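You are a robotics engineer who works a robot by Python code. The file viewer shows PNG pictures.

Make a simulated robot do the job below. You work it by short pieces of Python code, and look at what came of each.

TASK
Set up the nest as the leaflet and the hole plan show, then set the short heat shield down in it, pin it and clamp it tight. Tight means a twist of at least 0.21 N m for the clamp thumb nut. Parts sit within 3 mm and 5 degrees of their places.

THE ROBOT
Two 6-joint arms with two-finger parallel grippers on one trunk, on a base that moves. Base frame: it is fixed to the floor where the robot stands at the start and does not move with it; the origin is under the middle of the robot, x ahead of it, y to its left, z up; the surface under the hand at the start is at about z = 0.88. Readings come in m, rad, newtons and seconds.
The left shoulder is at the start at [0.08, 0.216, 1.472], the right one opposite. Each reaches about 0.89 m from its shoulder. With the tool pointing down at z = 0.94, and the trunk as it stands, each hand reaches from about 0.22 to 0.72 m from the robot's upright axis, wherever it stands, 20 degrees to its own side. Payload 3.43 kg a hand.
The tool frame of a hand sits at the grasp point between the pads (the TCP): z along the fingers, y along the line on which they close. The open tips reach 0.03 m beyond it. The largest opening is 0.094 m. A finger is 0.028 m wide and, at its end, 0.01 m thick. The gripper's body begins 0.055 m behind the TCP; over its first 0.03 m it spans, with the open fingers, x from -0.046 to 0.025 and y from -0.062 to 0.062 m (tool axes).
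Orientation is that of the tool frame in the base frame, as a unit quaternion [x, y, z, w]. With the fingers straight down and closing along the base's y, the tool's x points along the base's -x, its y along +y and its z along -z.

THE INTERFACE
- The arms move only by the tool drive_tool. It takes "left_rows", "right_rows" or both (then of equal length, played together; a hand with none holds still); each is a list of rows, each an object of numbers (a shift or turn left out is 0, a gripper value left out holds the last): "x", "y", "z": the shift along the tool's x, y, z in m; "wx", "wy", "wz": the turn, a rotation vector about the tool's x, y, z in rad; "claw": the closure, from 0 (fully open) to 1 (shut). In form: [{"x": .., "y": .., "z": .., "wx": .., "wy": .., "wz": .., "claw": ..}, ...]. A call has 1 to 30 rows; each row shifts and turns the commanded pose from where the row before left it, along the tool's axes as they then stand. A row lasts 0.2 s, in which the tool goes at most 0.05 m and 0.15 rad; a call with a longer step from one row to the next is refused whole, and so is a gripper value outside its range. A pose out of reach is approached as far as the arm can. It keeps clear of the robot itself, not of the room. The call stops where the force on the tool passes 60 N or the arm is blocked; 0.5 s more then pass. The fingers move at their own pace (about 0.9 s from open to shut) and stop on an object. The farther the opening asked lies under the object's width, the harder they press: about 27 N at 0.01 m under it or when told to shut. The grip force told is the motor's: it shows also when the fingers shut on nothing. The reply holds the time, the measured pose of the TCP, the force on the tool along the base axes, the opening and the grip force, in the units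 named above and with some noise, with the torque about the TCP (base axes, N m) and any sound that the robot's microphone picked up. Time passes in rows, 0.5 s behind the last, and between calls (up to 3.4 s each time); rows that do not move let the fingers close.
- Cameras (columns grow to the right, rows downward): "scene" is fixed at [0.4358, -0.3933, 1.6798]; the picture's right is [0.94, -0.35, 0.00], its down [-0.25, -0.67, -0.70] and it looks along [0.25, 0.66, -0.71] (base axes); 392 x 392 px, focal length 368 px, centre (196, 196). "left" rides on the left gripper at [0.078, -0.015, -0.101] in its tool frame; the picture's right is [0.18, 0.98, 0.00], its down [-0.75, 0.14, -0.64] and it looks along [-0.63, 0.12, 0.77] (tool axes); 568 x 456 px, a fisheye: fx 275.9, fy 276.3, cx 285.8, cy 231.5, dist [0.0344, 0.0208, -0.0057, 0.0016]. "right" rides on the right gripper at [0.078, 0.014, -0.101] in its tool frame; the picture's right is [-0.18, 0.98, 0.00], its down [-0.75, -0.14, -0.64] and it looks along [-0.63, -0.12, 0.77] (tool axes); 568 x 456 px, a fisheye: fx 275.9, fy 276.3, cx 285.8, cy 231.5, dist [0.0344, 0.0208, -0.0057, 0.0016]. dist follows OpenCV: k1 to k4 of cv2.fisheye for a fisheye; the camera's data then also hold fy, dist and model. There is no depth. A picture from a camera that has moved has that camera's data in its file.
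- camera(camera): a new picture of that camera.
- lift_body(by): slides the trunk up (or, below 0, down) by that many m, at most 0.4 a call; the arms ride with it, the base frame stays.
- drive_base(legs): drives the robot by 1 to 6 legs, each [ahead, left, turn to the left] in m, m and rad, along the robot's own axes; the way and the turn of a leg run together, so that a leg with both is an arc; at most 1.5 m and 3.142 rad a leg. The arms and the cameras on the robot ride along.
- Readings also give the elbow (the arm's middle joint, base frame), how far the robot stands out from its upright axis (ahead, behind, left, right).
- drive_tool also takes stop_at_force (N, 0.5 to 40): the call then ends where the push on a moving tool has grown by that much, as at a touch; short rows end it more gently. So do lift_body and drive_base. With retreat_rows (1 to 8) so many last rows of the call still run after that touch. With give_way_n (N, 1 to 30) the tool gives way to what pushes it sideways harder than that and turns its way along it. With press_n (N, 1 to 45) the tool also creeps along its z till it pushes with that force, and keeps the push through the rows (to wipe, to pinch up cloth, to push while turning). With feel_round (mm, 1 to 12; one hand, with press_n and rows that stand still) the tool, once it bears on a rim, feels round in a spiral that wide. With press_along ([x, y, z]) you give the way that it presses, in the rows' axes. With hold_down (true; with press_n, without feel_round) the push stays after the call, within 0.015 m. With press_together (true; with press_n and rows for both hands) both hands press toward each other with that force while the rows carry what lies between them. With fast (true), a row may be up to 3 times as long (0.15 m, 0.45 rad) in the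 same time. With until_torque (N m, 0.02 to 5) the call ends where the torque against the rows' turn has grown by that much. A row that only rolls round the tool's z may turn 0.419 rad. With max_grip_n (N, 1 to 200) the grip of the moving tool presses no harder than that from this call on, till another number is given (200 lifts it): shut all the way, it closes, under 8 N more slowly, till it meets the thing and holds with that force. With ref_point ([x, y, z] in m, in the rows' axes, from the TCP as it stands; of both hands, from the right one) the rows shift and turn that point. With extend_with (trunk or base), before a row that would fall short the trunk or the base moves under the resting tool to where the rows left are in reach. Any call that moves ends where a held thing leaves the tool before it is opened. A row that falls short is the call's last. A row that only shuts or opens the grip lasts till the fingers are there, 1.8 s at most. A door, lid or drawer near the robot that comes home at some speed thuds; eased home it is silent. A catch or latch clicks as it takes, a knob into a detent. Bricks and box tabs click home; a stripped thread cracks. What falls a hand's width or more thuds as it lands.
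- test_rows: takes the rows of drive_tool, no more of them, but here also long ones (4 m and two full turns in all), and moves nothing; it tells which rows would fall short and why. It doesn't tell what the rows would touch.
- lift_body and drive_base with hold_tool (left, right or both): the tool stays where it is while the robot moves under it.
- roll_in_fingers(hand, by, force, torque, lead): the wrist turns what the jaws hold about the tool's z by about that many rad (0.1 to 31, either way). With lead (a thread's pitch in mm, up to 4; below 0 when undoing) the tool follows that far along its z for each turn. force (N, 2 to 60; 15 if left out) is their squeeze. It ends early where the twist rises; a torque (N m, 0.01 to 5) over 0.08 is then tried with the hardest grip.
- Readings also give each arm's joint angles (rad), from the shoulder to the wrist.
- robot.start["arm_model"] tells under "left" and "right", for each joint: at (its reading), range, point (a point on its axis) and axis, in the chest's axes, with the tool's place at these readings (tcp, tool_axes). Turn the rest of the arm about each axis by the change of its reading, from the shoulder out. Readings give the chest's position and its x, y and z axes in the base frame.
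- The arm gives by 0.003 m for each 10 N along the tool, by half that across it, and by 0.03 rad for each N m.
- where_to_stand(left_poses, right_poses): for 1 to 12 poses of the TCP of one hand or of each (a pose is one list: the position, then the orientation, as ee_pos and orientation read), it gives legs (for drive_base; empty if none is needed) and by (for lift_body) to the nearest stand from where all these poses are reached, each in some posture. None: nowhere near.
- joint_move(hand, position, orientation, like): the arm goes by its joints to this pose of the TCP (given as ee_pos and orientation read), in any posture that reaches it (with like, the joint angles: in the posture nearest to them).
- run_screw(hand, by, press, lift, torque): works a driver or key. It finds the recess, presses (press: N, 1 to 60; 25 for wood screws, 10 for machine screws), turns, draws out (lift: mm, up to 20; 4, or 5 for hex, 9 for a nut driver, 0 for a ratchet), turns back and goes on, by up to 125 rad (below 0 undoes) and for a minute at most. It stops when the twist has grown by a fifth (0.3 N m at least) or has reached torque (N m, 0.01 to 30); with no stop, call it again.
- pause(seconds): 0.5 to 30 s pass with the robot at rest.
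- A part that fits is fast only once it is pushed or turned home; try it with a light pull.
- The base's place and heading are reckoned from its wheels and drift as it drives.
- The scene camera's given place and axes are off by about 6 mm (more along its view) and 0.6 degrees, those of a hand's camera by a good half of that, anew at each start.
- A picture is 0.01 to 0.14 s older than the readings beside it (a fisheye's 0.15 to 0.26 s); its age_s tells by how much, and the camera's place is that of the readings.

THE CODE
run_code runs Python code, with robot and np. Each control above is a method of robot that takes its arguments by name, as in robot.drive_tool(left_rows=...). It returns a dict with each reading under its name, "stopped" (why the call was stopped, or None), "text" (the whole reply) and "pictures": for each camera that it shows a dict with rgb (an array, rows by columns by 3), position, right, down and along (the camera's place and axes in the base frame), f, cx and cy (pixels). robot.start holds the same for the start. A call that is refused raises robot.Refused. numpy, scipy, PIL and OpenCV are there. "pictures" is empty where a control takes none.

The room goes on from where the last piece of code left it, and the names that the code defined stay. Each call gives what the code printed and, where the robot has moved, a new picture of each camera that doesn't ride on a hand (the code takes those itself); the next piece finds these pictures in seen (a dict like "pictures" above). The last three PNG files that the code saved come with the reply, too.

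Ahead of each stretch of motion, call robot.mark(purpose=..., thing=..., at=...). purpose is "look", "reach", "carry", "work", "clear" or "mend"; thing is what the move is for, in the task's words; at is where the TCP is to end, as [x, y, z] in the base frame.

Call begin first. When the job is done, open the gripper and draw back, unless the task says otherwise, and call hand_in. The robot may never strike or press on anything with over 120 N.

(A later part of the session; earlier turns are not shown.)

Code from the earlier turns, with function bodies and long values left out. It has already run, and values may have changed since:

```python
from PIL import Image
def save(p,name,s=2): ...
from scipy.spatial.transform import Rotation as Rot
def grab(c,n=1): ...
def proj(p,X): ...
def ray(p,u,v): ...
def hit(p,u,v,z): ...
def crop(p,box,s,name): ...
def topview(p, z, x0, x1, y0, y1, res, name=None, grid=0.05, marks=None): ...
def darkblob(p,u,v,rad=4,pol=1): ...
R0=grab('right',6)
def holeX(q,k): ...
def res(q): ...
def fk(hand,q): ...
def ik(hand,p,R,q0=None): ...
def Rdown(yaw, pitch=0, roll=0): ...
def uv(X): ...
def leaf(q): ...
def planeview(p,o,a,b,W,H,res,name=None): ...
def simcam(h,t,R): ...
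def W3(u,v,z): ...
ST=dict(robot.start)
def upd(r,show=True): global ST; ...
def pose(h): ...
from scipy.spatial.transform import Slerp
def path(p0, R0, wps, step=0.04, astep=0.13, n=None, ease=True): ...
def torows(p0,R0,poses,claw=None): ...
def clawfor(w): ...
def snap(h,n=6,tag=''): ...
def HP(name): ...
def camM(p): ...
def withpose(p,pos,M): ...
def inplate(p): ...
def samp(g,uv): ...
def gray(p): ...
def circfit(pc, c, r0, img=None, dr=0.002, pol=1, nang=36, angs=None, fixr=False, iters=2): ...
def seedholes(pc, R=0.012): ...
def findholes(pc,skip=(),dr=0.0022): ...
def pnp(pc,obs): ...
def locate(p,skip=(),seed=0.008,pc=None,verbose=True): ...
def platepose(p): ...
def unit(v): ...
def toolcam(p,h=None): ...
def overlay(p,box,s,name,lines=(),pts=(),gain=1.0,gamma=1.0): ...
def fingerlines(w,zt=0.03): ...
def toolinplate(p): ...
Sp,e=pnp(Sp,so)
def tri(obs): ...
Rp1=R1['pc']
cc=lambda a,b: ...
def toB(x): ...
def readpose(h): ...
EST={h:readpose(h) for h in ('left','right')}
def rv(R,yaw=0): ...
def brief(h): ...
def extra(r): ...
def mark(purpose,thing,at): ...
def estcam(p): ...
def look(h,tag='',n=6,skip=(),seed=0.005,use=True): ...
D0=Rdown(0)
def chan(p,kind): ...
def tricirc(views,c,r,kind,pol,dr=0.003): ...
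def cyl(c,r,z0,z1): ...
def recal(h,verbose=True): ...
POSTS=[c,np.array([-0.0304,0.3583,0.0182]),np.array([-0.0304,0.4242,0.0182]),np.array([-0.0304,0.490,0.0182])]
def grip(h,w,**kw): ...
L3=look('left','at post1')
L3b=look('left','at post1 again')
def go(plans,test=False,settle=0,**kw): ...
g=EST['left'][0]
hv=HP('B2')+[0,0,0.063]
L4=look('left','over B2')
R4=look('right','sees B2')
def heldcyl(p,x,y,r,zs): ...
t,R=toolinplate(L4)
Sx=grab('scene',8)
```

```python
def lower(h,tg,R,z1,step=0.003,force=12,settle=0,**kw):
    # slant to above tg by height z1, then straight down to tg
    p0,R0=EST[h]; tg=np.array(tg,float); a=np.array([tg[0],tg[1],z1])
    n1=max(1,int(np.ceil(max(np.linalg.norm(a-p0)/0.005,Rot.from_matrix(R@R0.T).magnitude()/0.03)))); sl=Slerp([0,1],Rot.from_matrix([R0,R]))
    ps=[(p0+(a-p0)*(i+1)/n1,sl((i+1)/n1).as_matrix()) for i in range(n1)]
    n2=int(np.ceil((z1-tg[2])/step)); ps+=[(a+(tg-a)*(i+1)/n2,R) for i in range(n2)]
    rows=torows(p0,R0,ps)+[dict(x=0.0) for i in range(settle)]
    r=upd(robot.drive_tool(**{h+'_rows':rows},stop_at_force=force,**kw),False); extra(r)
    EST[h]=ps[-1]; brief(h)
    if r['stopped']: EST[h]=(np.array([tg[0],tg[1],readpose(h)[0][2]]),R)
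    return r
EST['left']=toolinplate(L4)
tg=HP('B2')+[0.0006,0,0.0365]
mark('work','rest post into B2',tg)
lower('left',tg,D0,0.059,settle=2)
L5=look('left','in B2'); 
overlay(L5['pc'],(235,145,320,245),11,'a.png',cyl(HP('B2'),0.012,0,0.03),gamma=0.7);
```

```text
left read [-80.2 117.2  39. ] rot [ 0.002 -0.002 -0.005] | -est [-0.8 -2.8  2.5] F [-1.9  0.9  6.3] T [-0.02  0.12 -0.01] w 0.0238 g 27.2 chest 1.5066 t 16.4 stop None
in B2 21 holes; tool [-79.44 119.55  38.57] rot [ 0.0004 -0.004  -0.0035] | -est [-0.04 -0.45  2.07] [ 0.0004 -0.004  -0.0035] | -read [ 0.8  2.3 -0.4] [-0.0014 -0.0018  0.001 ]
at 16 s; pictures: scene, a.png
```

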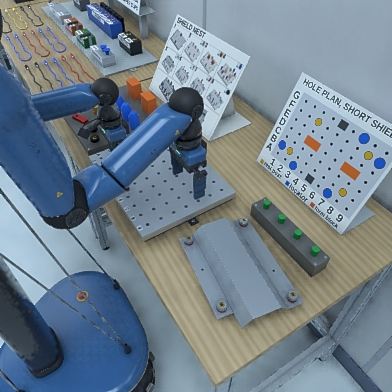

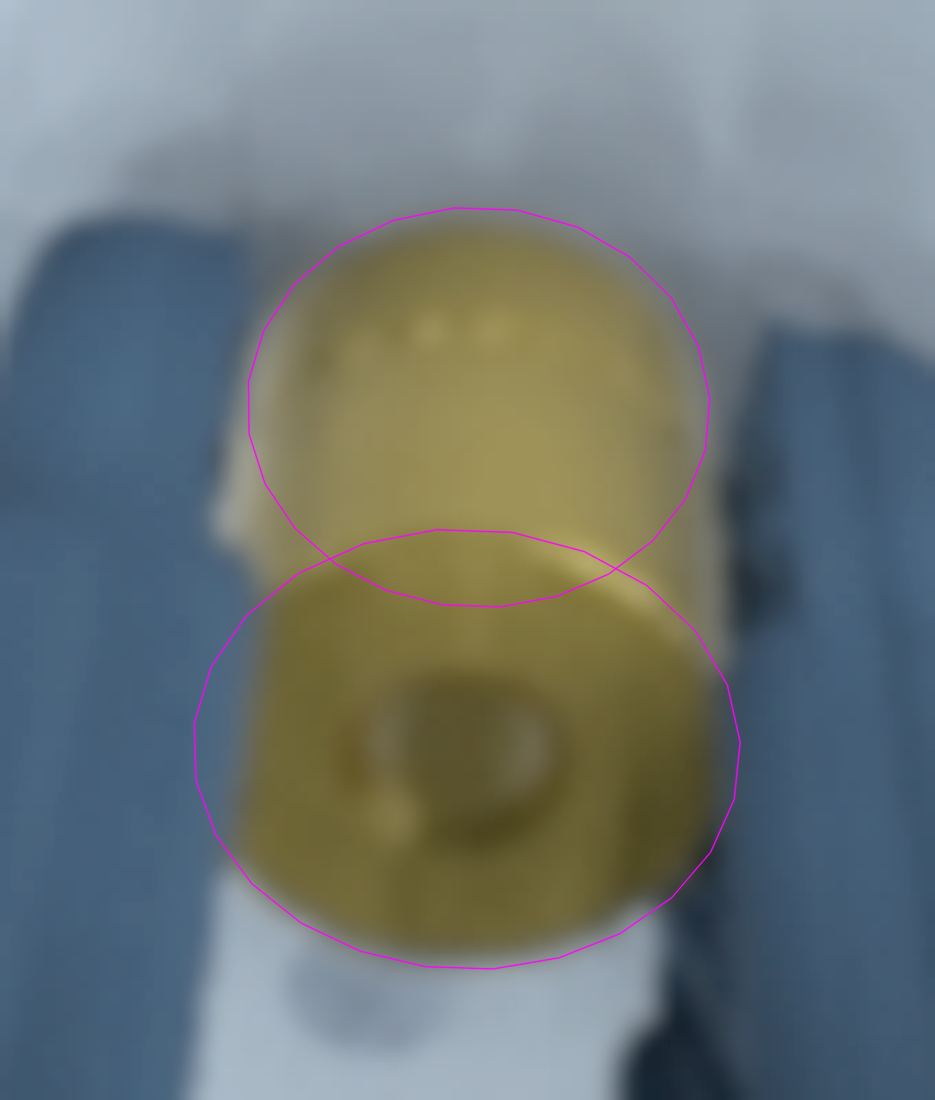

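```python
obs=[]
for p in (L4,L5):
    f=circfit(p['pc'],[-0.0303,0.2923,-0.012],0.005,dr=0.003,iters=3); print(f)
    d=f[0]-p['pc']['position']; s=(0.2923-p['pc']['position'][1])/d[1]; print(p['pc']['position']+s*d)
r=upd(robot.drive_tool(left_rows=[dict(z=0.002),dict(z=0.002),dict(x=0),dict(x=0)]),False); extra(r); EST['left']=(EST['left'][0]-[0,0,0.004],D0); brief('left')
L6=look('left','pressed B2')
overlay(L6['pc'],(235,145,320,245),11,'a.png',cyl(HP('B2'),0.012,0,0.03),gamma=0.7);
```

```text
(array([-0.03018026,  0.29208631, -0.012     ]), np.float64(0.005195344399123881), 0.0799580759736425, 2.9979310952349465)
[-0.0300262   0.2923     -0.01220403]
(array([-0.02992328,  0.29240897, -0.012     ]), np.float64(0.005255138146203832), 0.13292947435828456, 2.7894255393700345)
[-0.03000005  0.2923     -0.01191146]
left read [-80.3 117.2  38.9] rot [ 0.002 -0.002 -0.005] | -est [-0.9 -2.8  6.4] F [-1.7  2.6 16.8] T [-0.03  0.18  0.01] w 0.0238 g 26.7 chest 1.5064 t 17.3 stop None
pressed B2 21 holes; tool [-79.46 119.55  38.58] rot [ 0.0003 -0.0041 -0.0032] | -est [-0.06 -0.45  6.08] [ 0.0003 -0.0041 -0.0032] | -read [ 0.9  2.3 -0.3] [-0.0015 -0.0019  0.0013]
at 17 s; pictures: scene, a.png
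```

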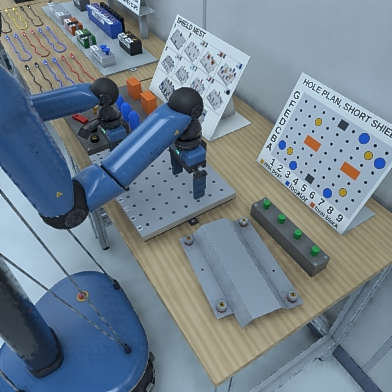

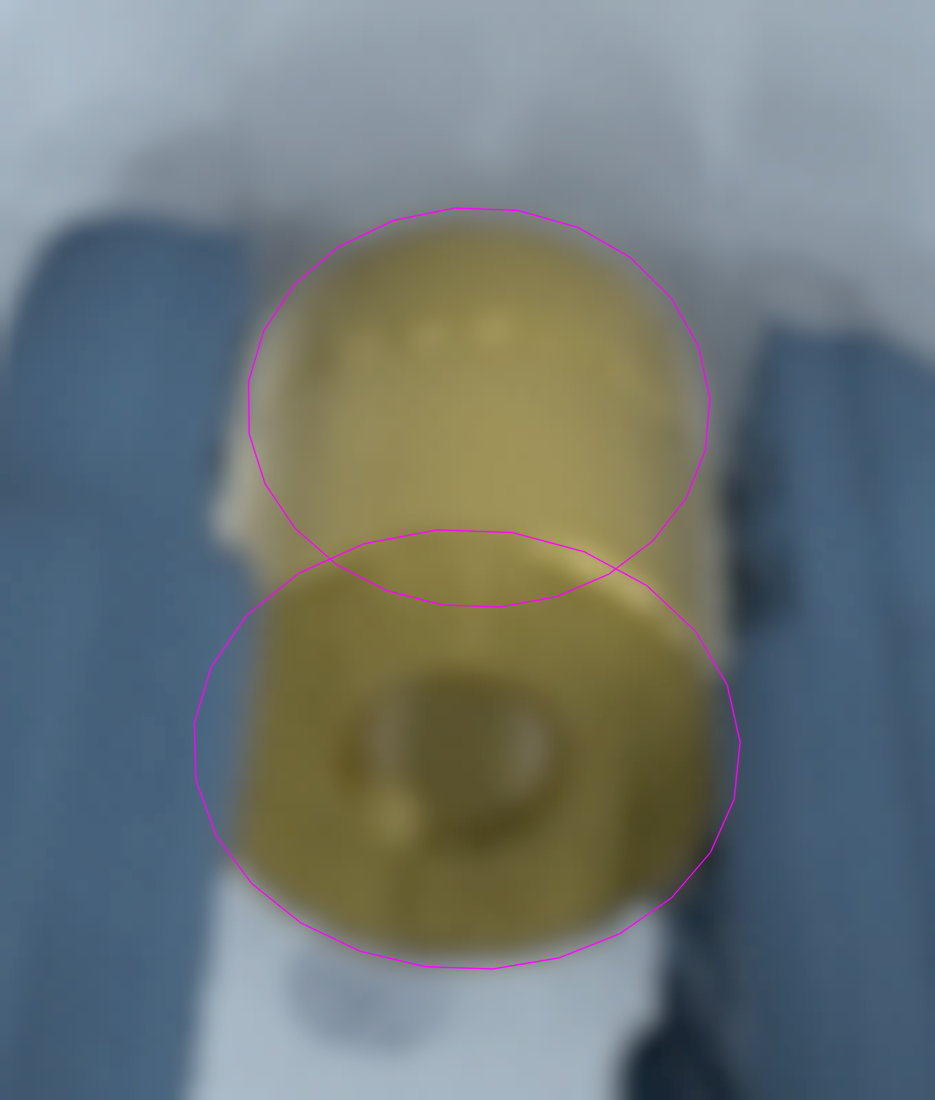

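```python
def dz(h,ds,settle=2,**kw):
    # straight up (+) or down (-) in the plate frame
    p,R=EST[h]; ps=[]
    for d in ds: p=p+[0,0,d]; ps.append((p,R))
    r=upd(robot.drive_tool(**{h+'_rows':torows(*EST[h],ps)+[dict(x=0.0) for i in range(settle)]},**kw),False); extra(r); EST[h]=ps[-1]; brief(h); return r
dz('left',[0.004,0.004])
L7=look('left','pull B2')
```

```text
left read [-79.9 117.3  39.3] rot [ 0.004 -0.    -0.005] | -est [-0.5 -2.7 -1.2] F [-0.5 -0.5 -0.6] T [-0.    0.04 -0.01] w 0.0238 g 27.2 chest 1.5069 t 18.5 stop None
pull B2 22 holes; tool [-79.36 119.48  38.8 ] rot [ 0.0013 -0.0039 -0.0037] | -est [ 0.04 -0.52 -1.7 ] [ 0.0013 -0.0039 -0.0037] | -read [ 0.6  2.2 -0.5] [-0.0027 -0.0035  0.0008]
at 18 s; pictures: scene
```

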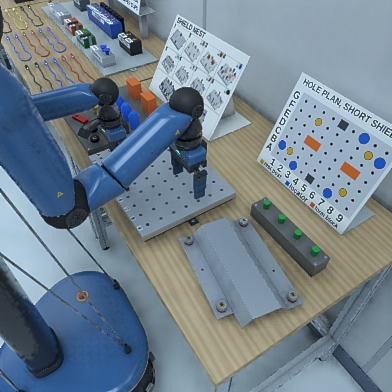

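```python
dz('left',[0.002])
L7=look('left','pull B2')
```

```text
left read [-79.9 118.8  42.4] rot [ 0.004 -0.    -0.005] | -est [-0.5 -1.2 -0.1] F [-0.8  0.1  0.5] T [ 0.01  0.02 -0.03] w 0.0238 g 27.0 chest 1.5069 t 19.1 stop None
pull B2 23 holes; tool [-79.4  119.62  41.27] rot [ 0.0012 -0.004  -0.0035] | -est [-0.   -0.38 -1.23] [ 0.0012 -0.004  -0.0035] | -read [ 0.5  0.8 -1.1] [-0.0028 -0.0035  0.001 ]
at 19 s; pictures: scene
```

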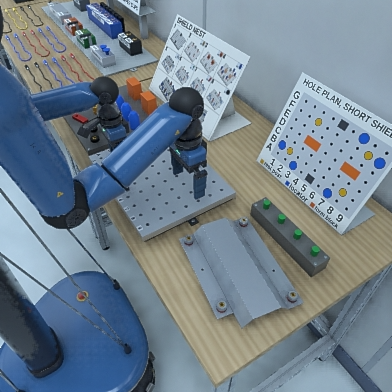

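```python
a=overlay(L7['pc'],(235,145,320,245),7,None,gamma=0.7)
dz('left',[-0.003,-0.003,-0.003,-0.003])
L8=look('left','pressed B2')
b=overlay(L8['pc'],(235,145,320,245),7,None,cyl(HP('B2'),0.012,0,0.03),gamma=0.7)
Image.fromarray(np.hstack([a,b])).save('a.png')
```

```text
left read [-80.  116.4  39.3] rot [ 0.004 -0.002 -0.005] | -est [-0.6 -3.6  8.8] F [-2.7  2.  20.9] T [ 0.    0.16 -0.01] w 0.0238 g 26.7 chest 1.5073 t 20.4 stop None
pressed B2 22 holes; tool [-79.42 119.76  38.44] rot [ 0.0008 -0.0058 -0.0031] | -est [-0.02 -0.24  7.94] [ 0.0008 -0.0058 -0.0031] | -read [ 0.6  3.4 -0.9] [-0.003  -0.0034  0.0014]
at 20 s; pictures: scene, a.png
```

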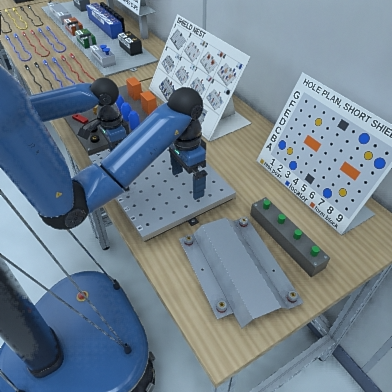

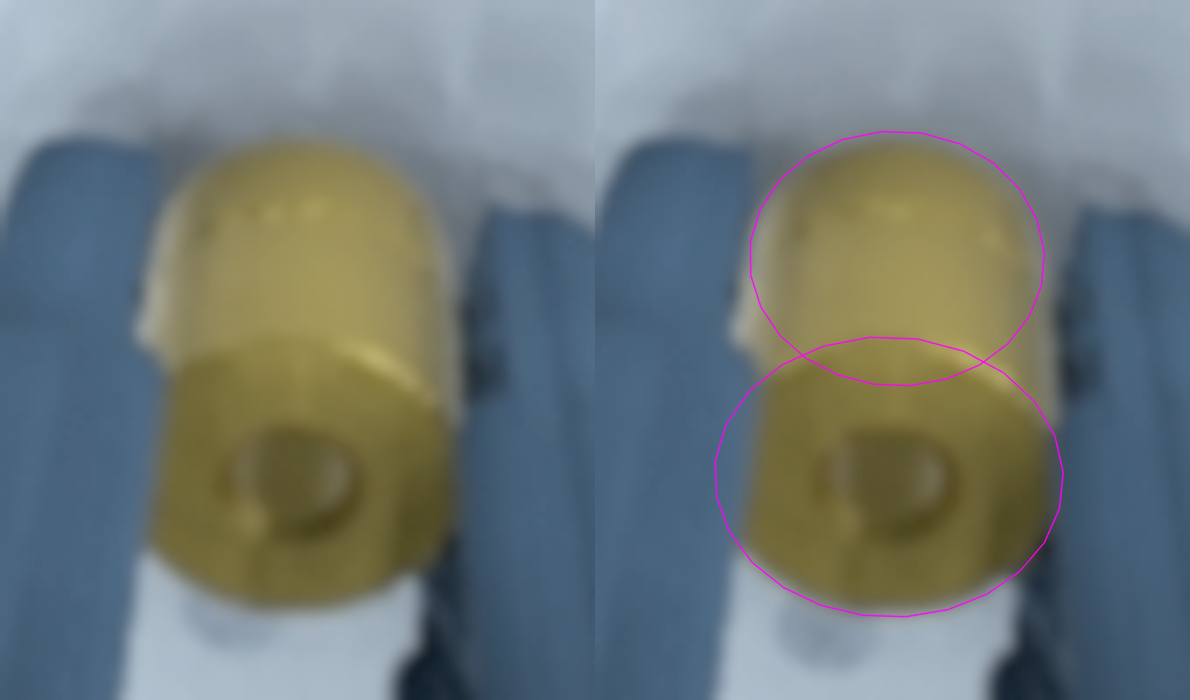

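```python
def release_go(h,actual,w,wps,step=0.035,astep=0.13,settle=2,w2=None,test=False,**kw):
    # ease the press, open to w, then follow wps
    p,R=EST[h]; a=np.array([p[0],p[1],max(p[2],actual-0.0005)])
    rows=torows(p,R,[(a,R)]) if a[2]-p[2]>0.0005 else []
    rows+=[dict(claw=clawfor(w))]
    ps=path(a,R,wps,step,astep); rr=torows(a,R,ps)
    if w2 is not None: rr[min(3,len(rr)-1)]['claw']=clawfor(w2)
    rows+=rr+[dict(x=0.0) for i in range(settle)]
    if test: print(len(rows),robot.test_rows(**{h+'_rows':rows})['text']); return
    r=upd(robot.drive_tool(**{h+'_rows':rows},**kw),False); extra(r); EST[h]=ps[-1]; brief(h)
    if r['stopped']: EST[h]=readpose(h); raise RuntimeError('stopped')
    return r
Z=lambda z:np.array([0,0,z])
def at(p,z): return np.array([p[0],p[1],z])
def intool(p,c,r,kind,pol=-1,dr=0.003):
    # a level circle at height c[2], seen from the dead-reckoned or fitted camera; returns its place in the tool frame
    pc=estcam(p); t,R=EST[p['hand']]
    f=circfit(pc,c,r,chan(p,kind),dr=dr,pol=pol,iters=4); x=R.T@(f[0]-t)
    print('  in tool',(x*1000).round(2),'r',round(f[1]*1000,2),'e',round(f[2],2)); return x
p0=EST['left'][0]; c=POSTS[1]; g=at(c,0.027)
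mark('reach','rest post',g)
release_go('left',0.0385,0.044,[(at(p0,0.064),D0),(at(p0+[0.01,0.04,0],0.078),D0),(at(c+[-0.005,-0.03,0],0.072),D0),(at(c,0.055),D0),(g,D0)])
L9=look('left','at post2'); x=intool(L9,c,0.012,'gold')
save(L9,'a.png')
```

```text
left read [-27.9 355.9  27.3] rot [ 0.002 -0.002 -0.005] | -est [ 2.5 -2.4  0.3] F [ 1.  -0.5 -0.1] T [ 0.    0.02 -0.01] w 0.0434 g 0.1 chest 1.5075 t 23.7 stop None
at post2 5 holes; tool [-26.48 358.97  27.55] rot [-0.0026 -0.0017 -0.0048] | -est [3.92 0.67 0.55] [-0.0026 -0.0017 -0.0048] | -read [1.4 3.1 0.2] [-0.0044  0.0005 -0.0003]
  in tool [ 4.35 -0.52  8.8 ] r 11.92 e 0.38
at 24 s; pictures: scene, a.png
```

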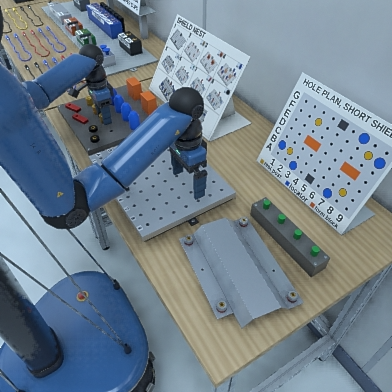

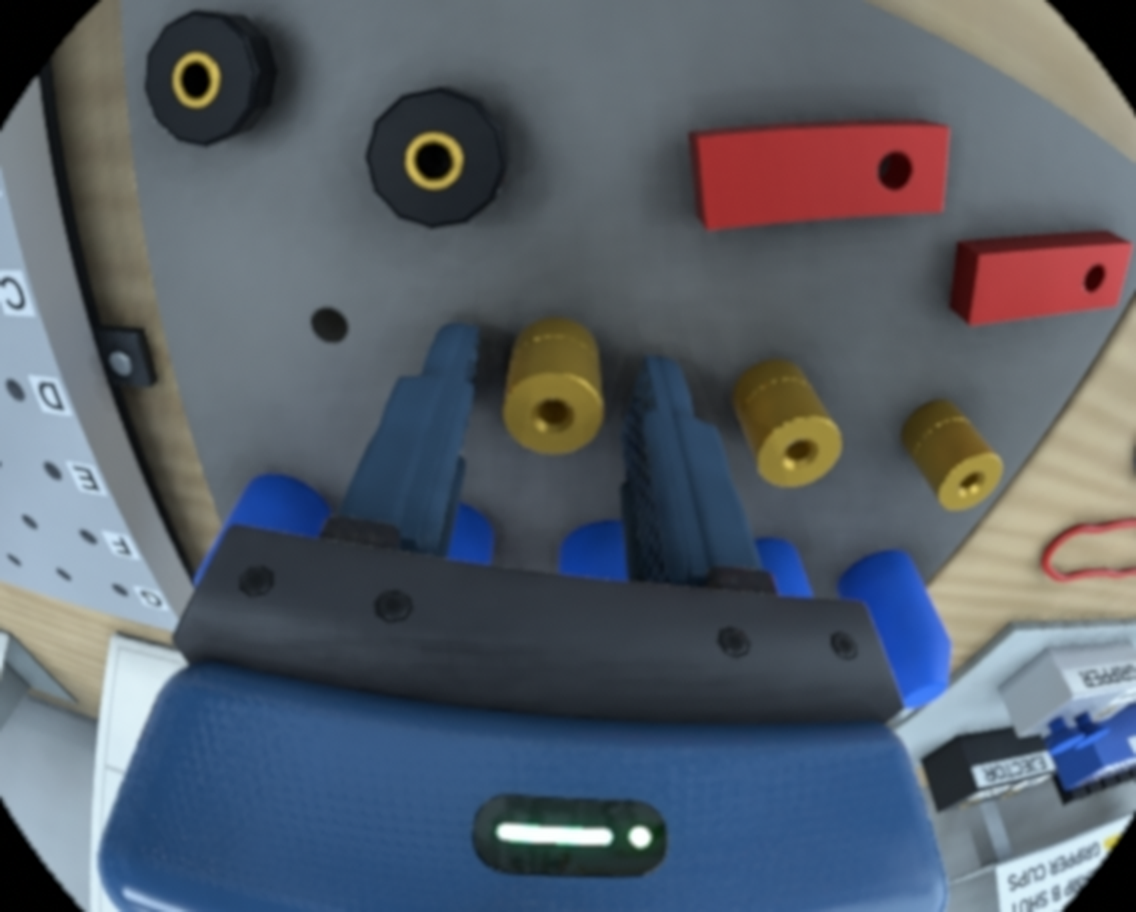

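```python
Rz=lambda a:Rot.from_euler('z',a).as_matrix()
EST['left']=(np.array([-0.0264,0.3589,0.0274]),Rz(-0.012)@D0)
def grip_go(h,wps,w=0.0,pre=None,step=0.035,astep=0.13,settle=2,test=False,**kw):
    p,R=EST[h]; rows=[]
    if pre is not None: rows=torows(p,R,[pre]); p,R=pre
    r=upd(robot.drive_tool(**{h+'_rows':rows+[dict(claw=clawfor(w))]},**kw),False); extra(r); EST[h]=(p,R); brief(h)
    return r
def fix(p):
    h=p['hand']; EST[h]=(toolinplate(p)[0],EST[h][1])
grip('left',0.0); assert 0.021<ST['left_grip_width']<0.026
g,R=EST['left']; xo=0.004; hv=HP('F3')+[xo,0,0.063]
mark('carry','rest post to F3',hv)
go({'left':dict(wps=[(g+[0,0,0.028],R),(g+[0.003,-0.04,0.048],D0),(np.array([0.0,0.19,0.078]),D0),(hv+[-0.02,0.02,0.008],D0),(hv,D0)],step=0.035)},settle=2)
L10=look('left','over F3',skip=('B2','F3'))
overlay(L10['pc'],(235,145,320,245),8,'a.png',heldcyl(L10,xo,0,0.012,(0.0092,0.0392))+cyl(HP('F3'),0.005,0,0),gamma=0.7); save(L10,'b.png')
```

```text
left read [-27.7 355.9  27.8] rot [ 0.004 -0.002 -0.005] | -est [-1.3 -3.   0.4] F [ 0.  -0.8  1.9] T [0.   0.   0.01] w 0.0235 g 27.0 chest 1.5075 t 24.9 stop None
left read [83.9 77.3 61.9] rot [ 0.006 -0.003  0.005] | -est [-0.1 -2.7 -1.1] F [-0.1 -0.5 -0.6] T [-0.01 -0.01  0.02] w 0.0235 g 26.9 chest 1.5075 t 27.7 stop None
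over F3 21 holes; tool [83.91 77.23 60.64] rot [ 0.0057 -0.0026  0.0067] | -est [-0.09 -2.77 -2.36] [ 0.0057 -0.0026  0.0067] | -read [-0.  -0.  -1.3] [-0.      0.      0.0012]
at 28 s; pictures: scene, a.png, b.png
```

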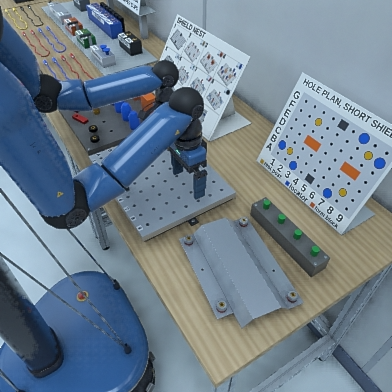

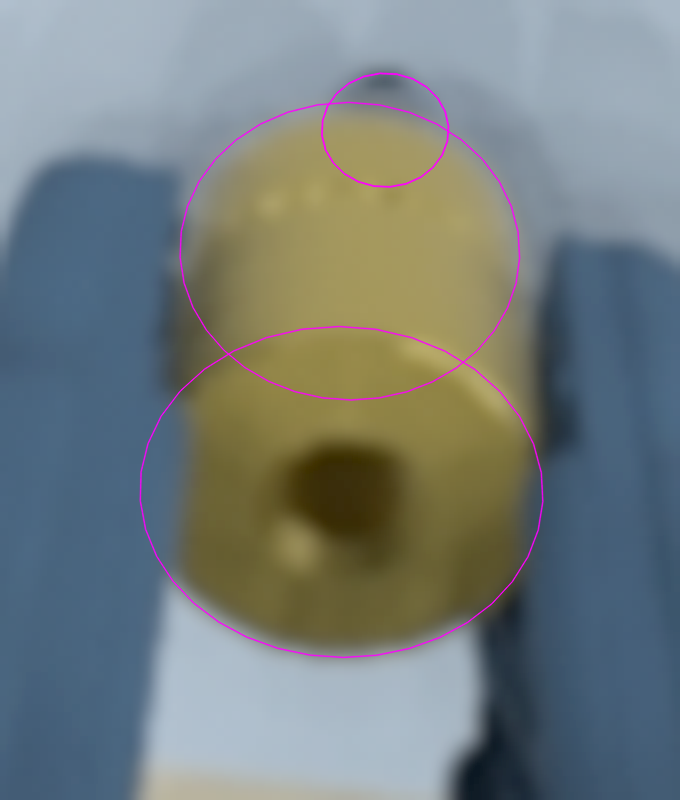

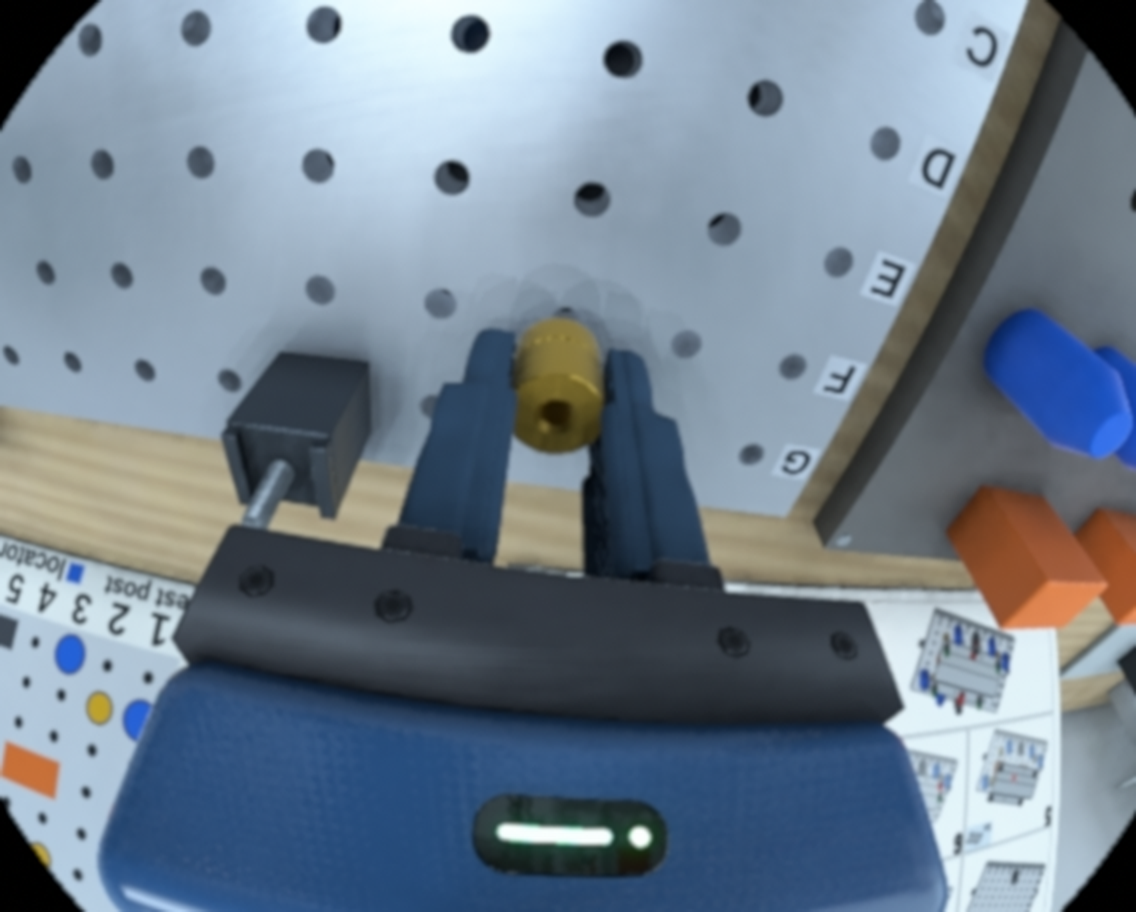

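```python
def insert(p,target,off,zseat,press=0.005,force=22,step=0.003,drop=0.003,R=None):
    # off: the peg's tip in the tool frame; zseat: TCP height when home
    h=p['hand']; t,Ra=toolinplate(p); tip=t+Ra@np.array(off); d=np.array(target)[:2]-tip[:2]
    print('  tip',(tip*1000).round(1),'correct',(d*1000).round(2)); EST[h]=(t,EST[h][1])
    tg=np.array([t[0]+d[0],t[1]+d[1],zseat-press])
    return lower(h,tg,EST[h][1] if R is None else R,t[2]-drop,step=step,force=force,settle=2)
mark('work','rest post into F3',HP('F3')+[xo,0,0.039])
insert(L10,HP('F3'),[xo+0.0002,0,0.052],0.0392,force=18)
L11=look('left','in F3',skip=('B2','F3'))
overlay(L11['pc'],(235,145,320,245),7,'a.png',cyl(HP('F3'),0.012,0,0.03),gamma=0.7);
```

```text
tip [79.8 77.5  8.6] correct [0.16 2.5 ]
left read [82.2 79.  40.2] rot [ 0.004 -0.002  0.003] | -est [-1.8 -0.8  6. ] F [-2.5 -1.6 10.4] T [-0.12  0.08  0.  ] w 0.0235 g 27.4 chest 1.505 t 30.1 stop None
in F3 17 holes; tool [83.23 80.07 39.27] rot [ 0.0013 -0.0045  0.0061] | -est [-0.83  0.34  5.07] [ 0.0013 -0.0045  0.0061] | -read [ 1.   1.1 -0.9] [-0.0025 -0.0021  0.0027]
at 30 s; pictures: scene, a.png
```

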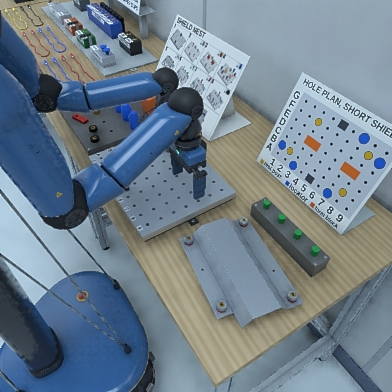

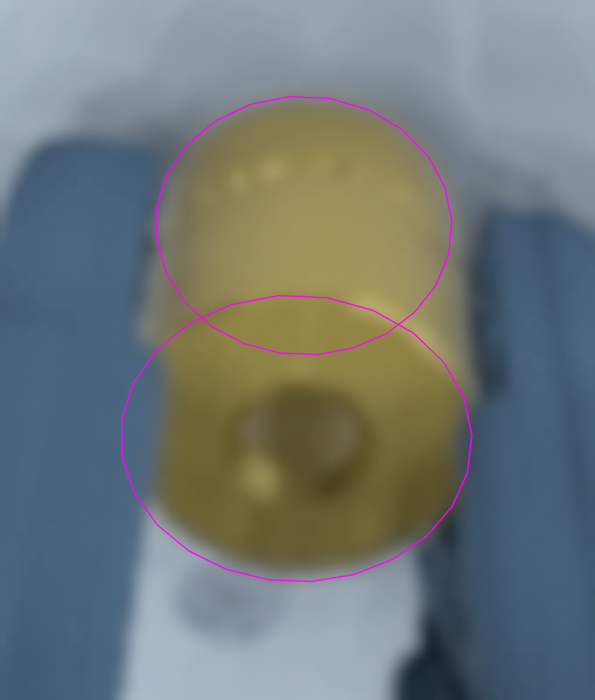

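```python
Rq=R4['pc']; Ro=R0['pc']
r3=lambda a,b:(a/5,55+b/5); s7=lambda a,b:(170+a/7,180+b/7)
pts=dict(
 bossNL=[(Rq,r3(877,219)),(Sp,s7(131,406))],
 bossNR=[(Rq,r3(88,381)),(Sp,s7(362,870)),(Ro,(100+481/4,130+511/4))],
 bossFR=[(Rq,r3(262,928)),(Sp,s7(861,800))],
 bossFL=[(Rp1,(77/2,406/2)),(Sp,s7(517,278))],
 holeN=[(Rq,r3(499,263)),(Sp,s7(227,627)),(Ro,(100+906/4,130+395/4))],
 holeF=[(Rq,r3(497,887)),(Sp,s7(725,635))],
 cNL=[(Rq,r3(1001,76)),(Sp,s7(63,414)),(Ro,(100+1329/4,130+262/4))],
 cNR=[(Rq,r3(61,289)),(Sp,s7(336,975))],
 baseNR=[(Rq,r3(29,465)),(Sp,s7(505,1040))],
 topNL=[(Rq,r3(1015,470)),(Sp,s7(224,316))],
 topFL=[(Rq,r3(1073,793)),(Sp,s7(390,262))],
 topFR=[(Rq,r3(128,826)),(Sp,s7(778,887))],
 cFL=[(Rq,r3(1137,943)),(Rp1,(123/2,416/2))],
 pin4=[(Rq,r3(533,1257)),(Sp,s7(1018,478))],
 pin1=[(Rp1,(100/2,519/2)),(Sp,s7(677,153))],
)
SH={}
for k,o in pts.items():
    X,e=tri(o); SH[k]=X; print(k,(X*1000).round(1),e)
print([np.linalg.norm(SH[a]-SH[b]).round(4) for a,b in (('bossNL','bossNR'),('bossFL','bossFR'),('bossNL','bossFL'),('topNL','topFL'))])
d=SH['bossFL']-SH['bossFR']; print(np.arctan2(-d[0],d[1])); d=SH['bossNL']-SH['bossNR']; print(np.arctan2(-d[0],d[1]))
```

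```text
bossNL [ -50.7 -254.9   -2.6] [array([0. , 0.5]), array([-0.1,  0.1])]
bossNR [ -85.3 -451.9   -2.2] [array([-0. , -0.1]), array([-0. ,  0.1]), array([0.1, 0.2])]
bossFR [  65.5 -519.    -2.4] [array([0.1, 0.3]), array([-0.1,  0.1])]
bossFL [ 107.5 -281.6   -4.4] [array([0.1, 0.6]), array([-0.2,  0.2])]
holeN [ -66.2 -344.   -20.3] [array([0. , 0.2]), array([-0.1,  0.1]), array([0.2, 0.1])]
holeF [  79.2 -440.4  -20.2] [array([0. , 0.1]), array([-0.,  0.])]
cNL [ -66.8 -232.5  -20.6] [array([-0.3,  0.4]), array([ 0., -0.]), array([ 0.1, -0.4])]
cNR [-107.3 -469.3  -20.7] [array([0.1, 0.5]), array([-0.3,  0.1])]
baseNR [ -75.1 -515.2  -20.3] [array([0.1, 0.4]), array([-0.2,  0.1])]
topNL [  -2.4 -242.9    5. ] [array([0.1, 0.9]), array([-0.2,  0.2])]
topFL [  66.1 -255.1    5.4] [array([0.1, 0.3]), array([-0.1,  0.1])]
topFR [  18.6 -529.9    6. ] [array([0. , 0.1]), array([-0.1,  0. ])]
cFL [ 130.5 -267.2  -21.7] [array([-0. ,  0.2]), array([ 0. , -0.2])]
pin4 [ 174.6 -468.6   32.8] [array([0.4, 1. ]), array([-0.4,  0.6])]
pin1 [ 174.8 -287.7   31.6] [array([0.3, 1.5]), array([-0.5,  0.5])]
[np.float64(0.2001), np.float64(0.2411), np.float64(0.1604), np.float64(0.0695)]
-0.17506934489939432
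-0.17418652943199783
at 30 s; pictures: none, as the robot has not moved
```

```python
MERR={'left':np.array([[0,2.,0],[-10,6.5,0],[-10,4.3,0]])*1e-3,'right':np.zeros((3,3))}
def aim(h,t): t=np.array(t,float); return t-MERR[h]@(t-EST[h][0])
def release_go(h,actual,w,wps,step=0.035,astep=0.13,settle=2,w2=None,test=False,other=None,**kw):
    p,R=EST[h]; a=np.array([p[0],p[1],max(p[2],actual-0.0005)])
    rows=torows(p,R,[(a,R)]) if a[2]-p[2]>0.0005 else []
    rows+=[dict(claw=clawfor(w))]
    ps=path(a,R,wps,step,astep); n0=len(rows); args={}
    if other:
        o='left' if h=='right' else 'right'; po=path(*EST[o],other['wps'],other.get('step',0.04),0.13)
        n=max(len(po),len(ps)); ps=path(a,R,wps,step,astep,n); po=path(*EST[o],other['wps'],0.04,0.13,n); assert len(po)==len(ps)
        args[o+'_rows']=[dict(x=0.0) for i in range(n0)]+torows(*EST[o],po,other.get('claw'))+[dict(x=0.0) for i in range(settle)]
    rr=torows(a,R,ps)
    if w2 is not None: rr[min(3,len(rr)-1)]['claw']=clawfor(w2)
    args[h+'_rows']=rows+rr+[dict(x=0.0) for i in range(settle)]
    if test: print(len(args[h+'_rows']),robot.test_rows(**args)['text']); return
    r=upd(robot.drive_tool(**args,**kw),False); extra(r); EST[h]=ps[-1]; brief(h)
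    if other: EST[o]=po[-1]; brief(o)
    if r['stopped']: EST[h]=readpose(h); raise RuntimeError('stopped')
    return r
t=toolinplate(L11)[0]; EST['left']=(np.array([t[0],t[1],EST['left'][0][2]]),EST['left'][1])
p0=EST['left'][0]; c=POSTS[2]; g0=at(c,0.027); g=aim('left',g0)
wps=[(at(p0,0.064),D0),(at(p0+[-0.025,0.035,0],0.08),D0),(np.array([-0.015,0.23,0.08]),D0),(at(g+[0,-0.03,0],0.072),D0),(at(g,0.055),D0),(g,D0)]
oth=dict(wps=[(np.array([-0.04,-0.31,0.118]),Rdown(-0.45)),(np.array([-0.085,-0.448,0.085]),Rdown(np.radians(-55)))],claw=clawfor(0.05))
release_go('left',0.0392,0.044,wps,other=oth,test=True)
mark('reach','rest post',g0)
release_go('left',0.0392,0.044,wps,other=oth); EST['left']=(g0,D0)
L12=snap('left',6,'at post3'); x=intool(L12,c,0.012,'gold')
R5=snap('right',8,'over shield boss')
save(L12,'a.png'); save(R5,'b.png')
```

```text
18 every row is in reach
left read [-33.  420.5  27.6] rot [ 0.004 -0.002  0.003] | -est [-2.  -0.3  3.2] F [ 0.2 -0.4 -0.5] T [0. 0. 0.] w 0.0435 g 0.0 chest 1.5063 t 34.2 stop None
right read [ -83.3 -449.6   85. ] rot [-0.001  0.013 -0.96 ] | -est [ 1.7 -1.6 -0. ] F [-0.9 -0.  -0.3] T [0.01 0.01 0.01] w 0.0501 g 0.0 chest 1.5063 t 34.2 stop None
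  in tool [0.4  1.48 8.8 ] r 11.93 e 0.46
at 34 s; pictures: scene, a.png, b.png
```

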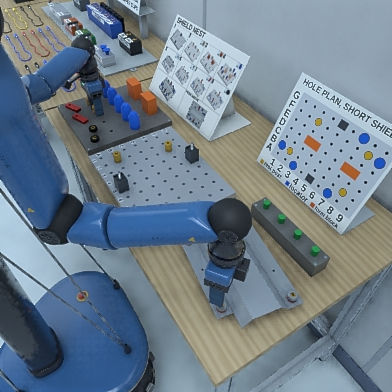

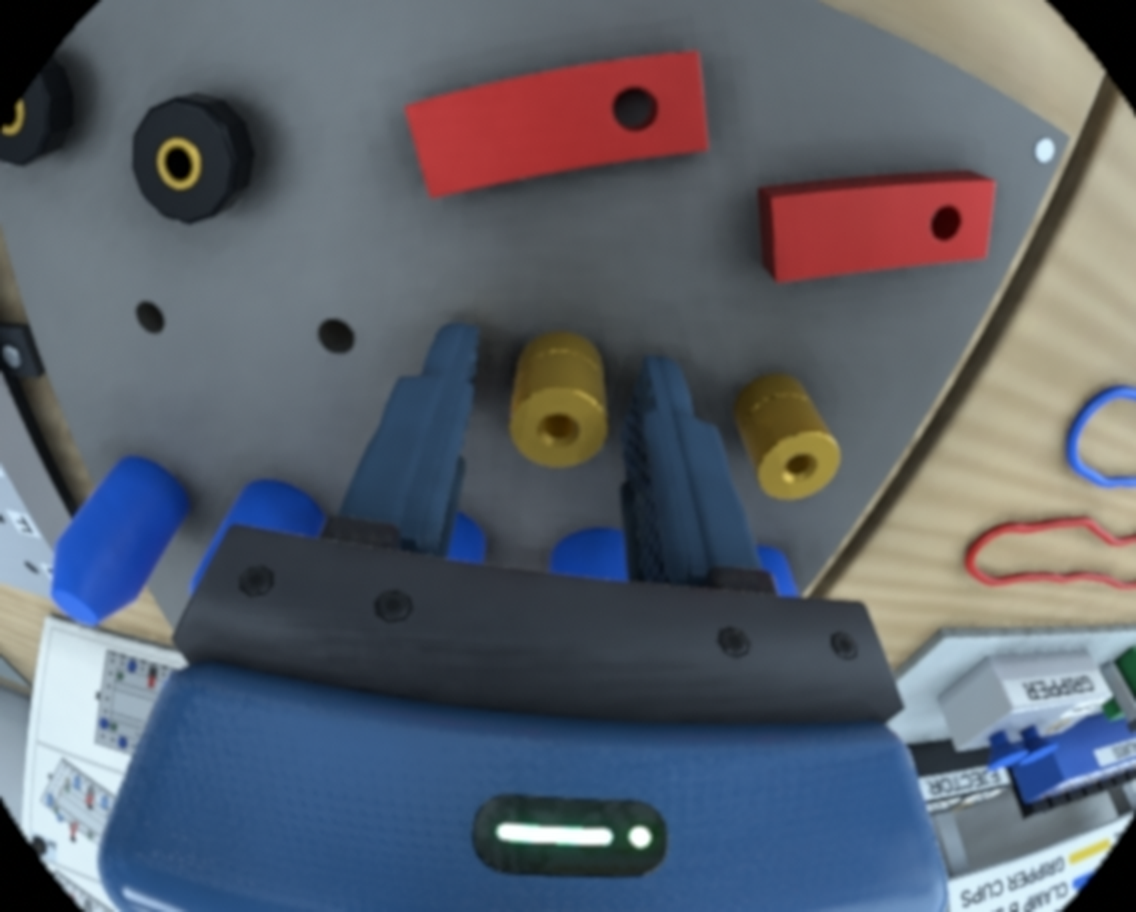

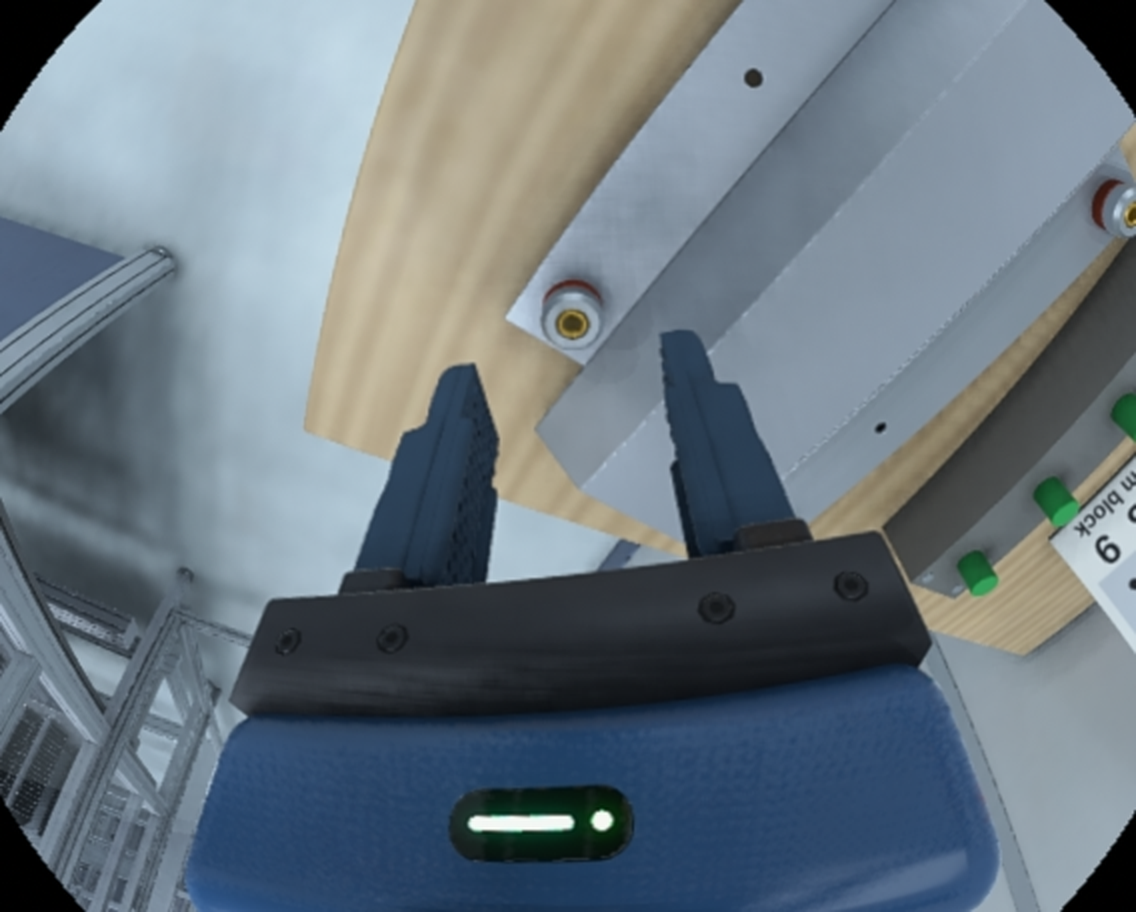

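```python
def center_grip(h,x,c,dx=0.0,w=0.0,thr=0.0008,**kw):
    # x: the part's place in the tool frame, c: its place in the plate frame
    p,R=EST[h]; p=at(np.array(c)-R@x,p[2]); sh=np.array([dx,x[1] if abs(x[1])>thr else 0,0])
    rows=[dict(x=float(sh[0]),y=float(sh[1]))] if np.any(sh) else []
    r=upd(robot.drive_tool(**{h+'_rows':rows+[dict(claw=clawfor(w))]},**kw),False); extra(r)
    EST[h]=(p+R@sh,R); brief(h); return x[0]-dx
OCC=['B2','F3']
xo=center_grip('left',x,c); assert 0.021<ST['left_grip_width']<0.026
g,R=EST['left']; h0=HP('F8')+[xo,0,0.063]; hv=aim('left',h0)
mark('carry','rest post to F8',h0)
go({'left':dict(wps=[(g+[0,0,0.028],R),(g+[0.003,-0.04,0.05],D0),(np.array([-0.008,0.23,0.085]),D0),(np.array([0.03,0.04,0.085]),D0),(hv+[-0.012,0.03,0.008],D0),(hv,D0)],step=0.04)},settle=2)
EST['left']=(h0,D0)
L13=look('left','over F8',skip=OCC+['F8'])
overlay(L13['pc'],(235,145,320,245),8,'a.png',heldcyl(L13,xo,0,0.012,(0.0088,0.0388))+cyl(HP('F8'),0.005,0,0),gamma=0.7);
```

```text
left read [-33.8 420.1  28.7] rot [ 0.004 -0.002  0.003] | -est [-3.8 -4.1  1.7] F [-0.5  0.5 -0.1] T [-0.04 -0.04  0.01] w 0.0235 g 27.1 chest 1.5062 t 35.4 stop None
left read [  79.4 -116.9   65.7] rot [ 0.004 -0.002  0.003] | -est [-2.1 -1.6 -0.7] F [-0.6 -0.3 -1. ] T [-0.05  0.02 -0.01] w 0.0235 g 27.3 chest 1.5063 t 39.3 stop None
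over F8 25 holes; tool [  79.85 -117.36   64.37] rot [ 0.0021 -0.0036  0.0062] | -est [-0.55  2.64  1.37] [ 0.0021 -0.0036  0.0062] | -read [ 0.5 -0.4 -1.3] [-0.0017 -0.0012  0.0028]
at 39 s; pictures: scene, a.png
```

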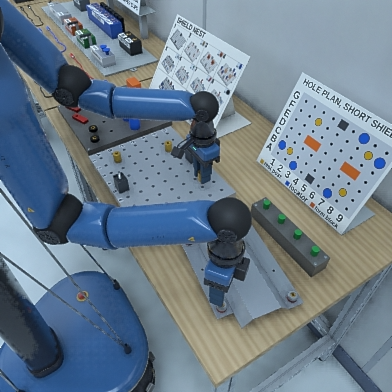

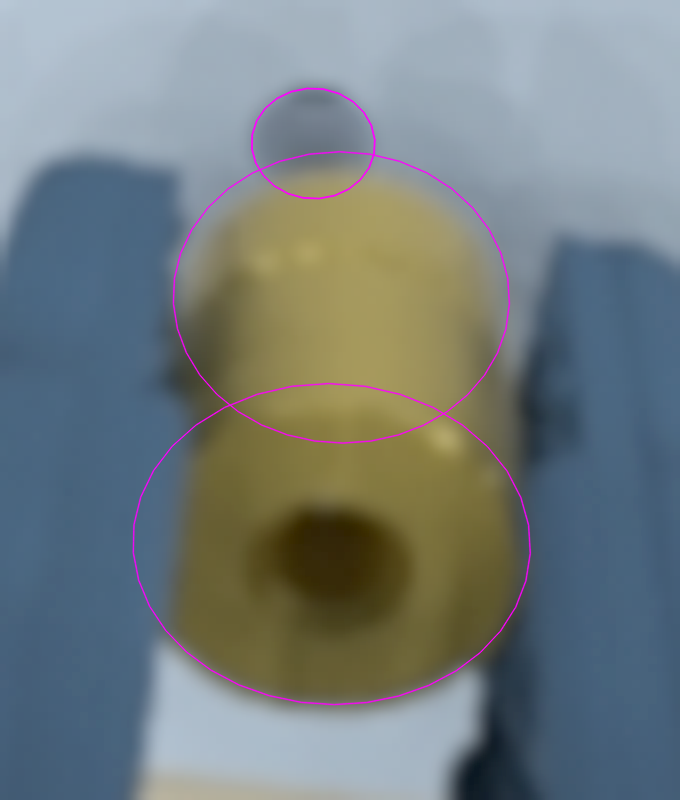

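```python
mark('work','rest post into F8',HP('F8')+[0,0,0.039])
insert(L13,HP('F8'),[-0.0005,0,0.052],0.0392,force=18); OCC.append('F8')
L14=look('left','in F8',skip=OCC)
overlay(L14['pc'],(235,145,320,245),7,'a.png',cyl(HP('F8'),0.012,0,0.03),gamma=0.7);
```

```text
tip [  80.5 -117.3   12.4] correct [-0.53 -2.75]
left read [  80.9 -121.2   39.5] rot [ 0.002 -0.002  0.003] | -est [ 1.6 -1.   5.3] F [-3.1  0.1  8.8] T [-0.    0.13  0.02] w 0.0235 g 26.9 chest 1.5072 t 42.0 stop None
in F8 20 holes; tool [  79.27 -119.85   38.88] rot [-0.0023 -0.0042  0.0055] | -est [-0.04  0.26  4.68] [-0.0023 -0.0042  0.0055] | -read [-1.6  1.3 -0.6] [-0.0041 -0.002   0.0021]
at 42 s; pictures: scene, a.png
```

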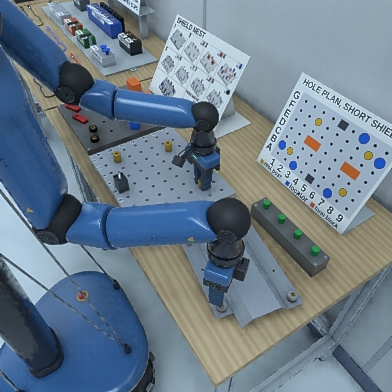

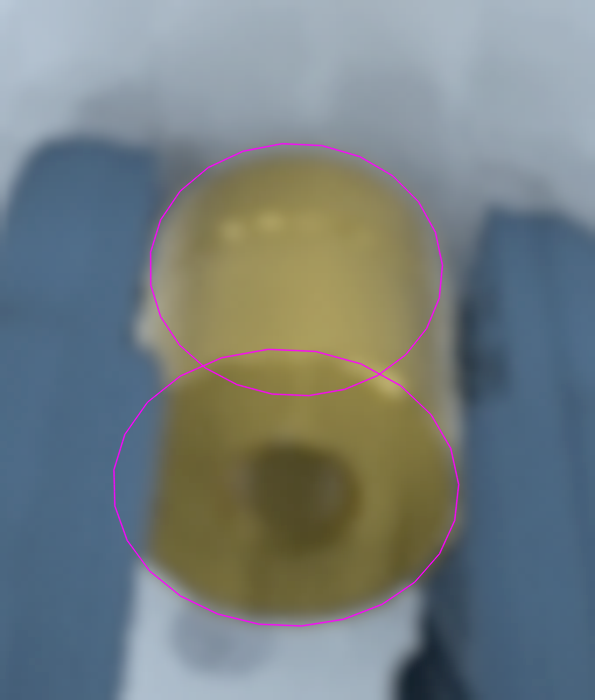

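```python
MERR['left']=np.array([[0,3.,0],[-10,2.5,0],[-12,2,0]])*1e-3
def fixxy(p):
    h=p['hand']; t=toolinplate(p)[0]; EST[h]=(np.array([t[0],t[1],EST[h][0][2]]),EST[h][1])
fixxy(L14)
p0=EST['left'][0]; c=POSTS[3]; g0=at(c,0.027); g=aim('left',g0)
wps=[(at(p0,0.064),D0),(at(p0+[-0.02,0.04,0],0.082),D0),(np.array([0.02,0.06,0.088]),D0),(np.array([-0.015,0.25,0.085]),D0),(at(g+[0,-0.03,0],0.072),D0),(at(g,0.055),D0),(g,D0)]
mark('reach','rest post',g0)
release_go('left',0.039,0.044,wps,step=0.042); EST['left']=(g0,D0)
L15=snap('left',6,'at post4'); x=intool(L15,c,0.012,'gold')
save(L15,'a.png')
```

```text
left read [-34.9 486.9  27.8] rot [ 0.002 -0.002  0.003] | -est [-2.7 -0.5  3.3] F [ 0.4  1.2 -0.2] T [-0.03  0.04 -0.01] w 0.0437 g 0.0 chest 1.5056 t 47.0 stop None
  in tool [-1.16  1.09  8.8 ] r 11.92 e 0.29
at 47 s; pictures: scene, a.png
```

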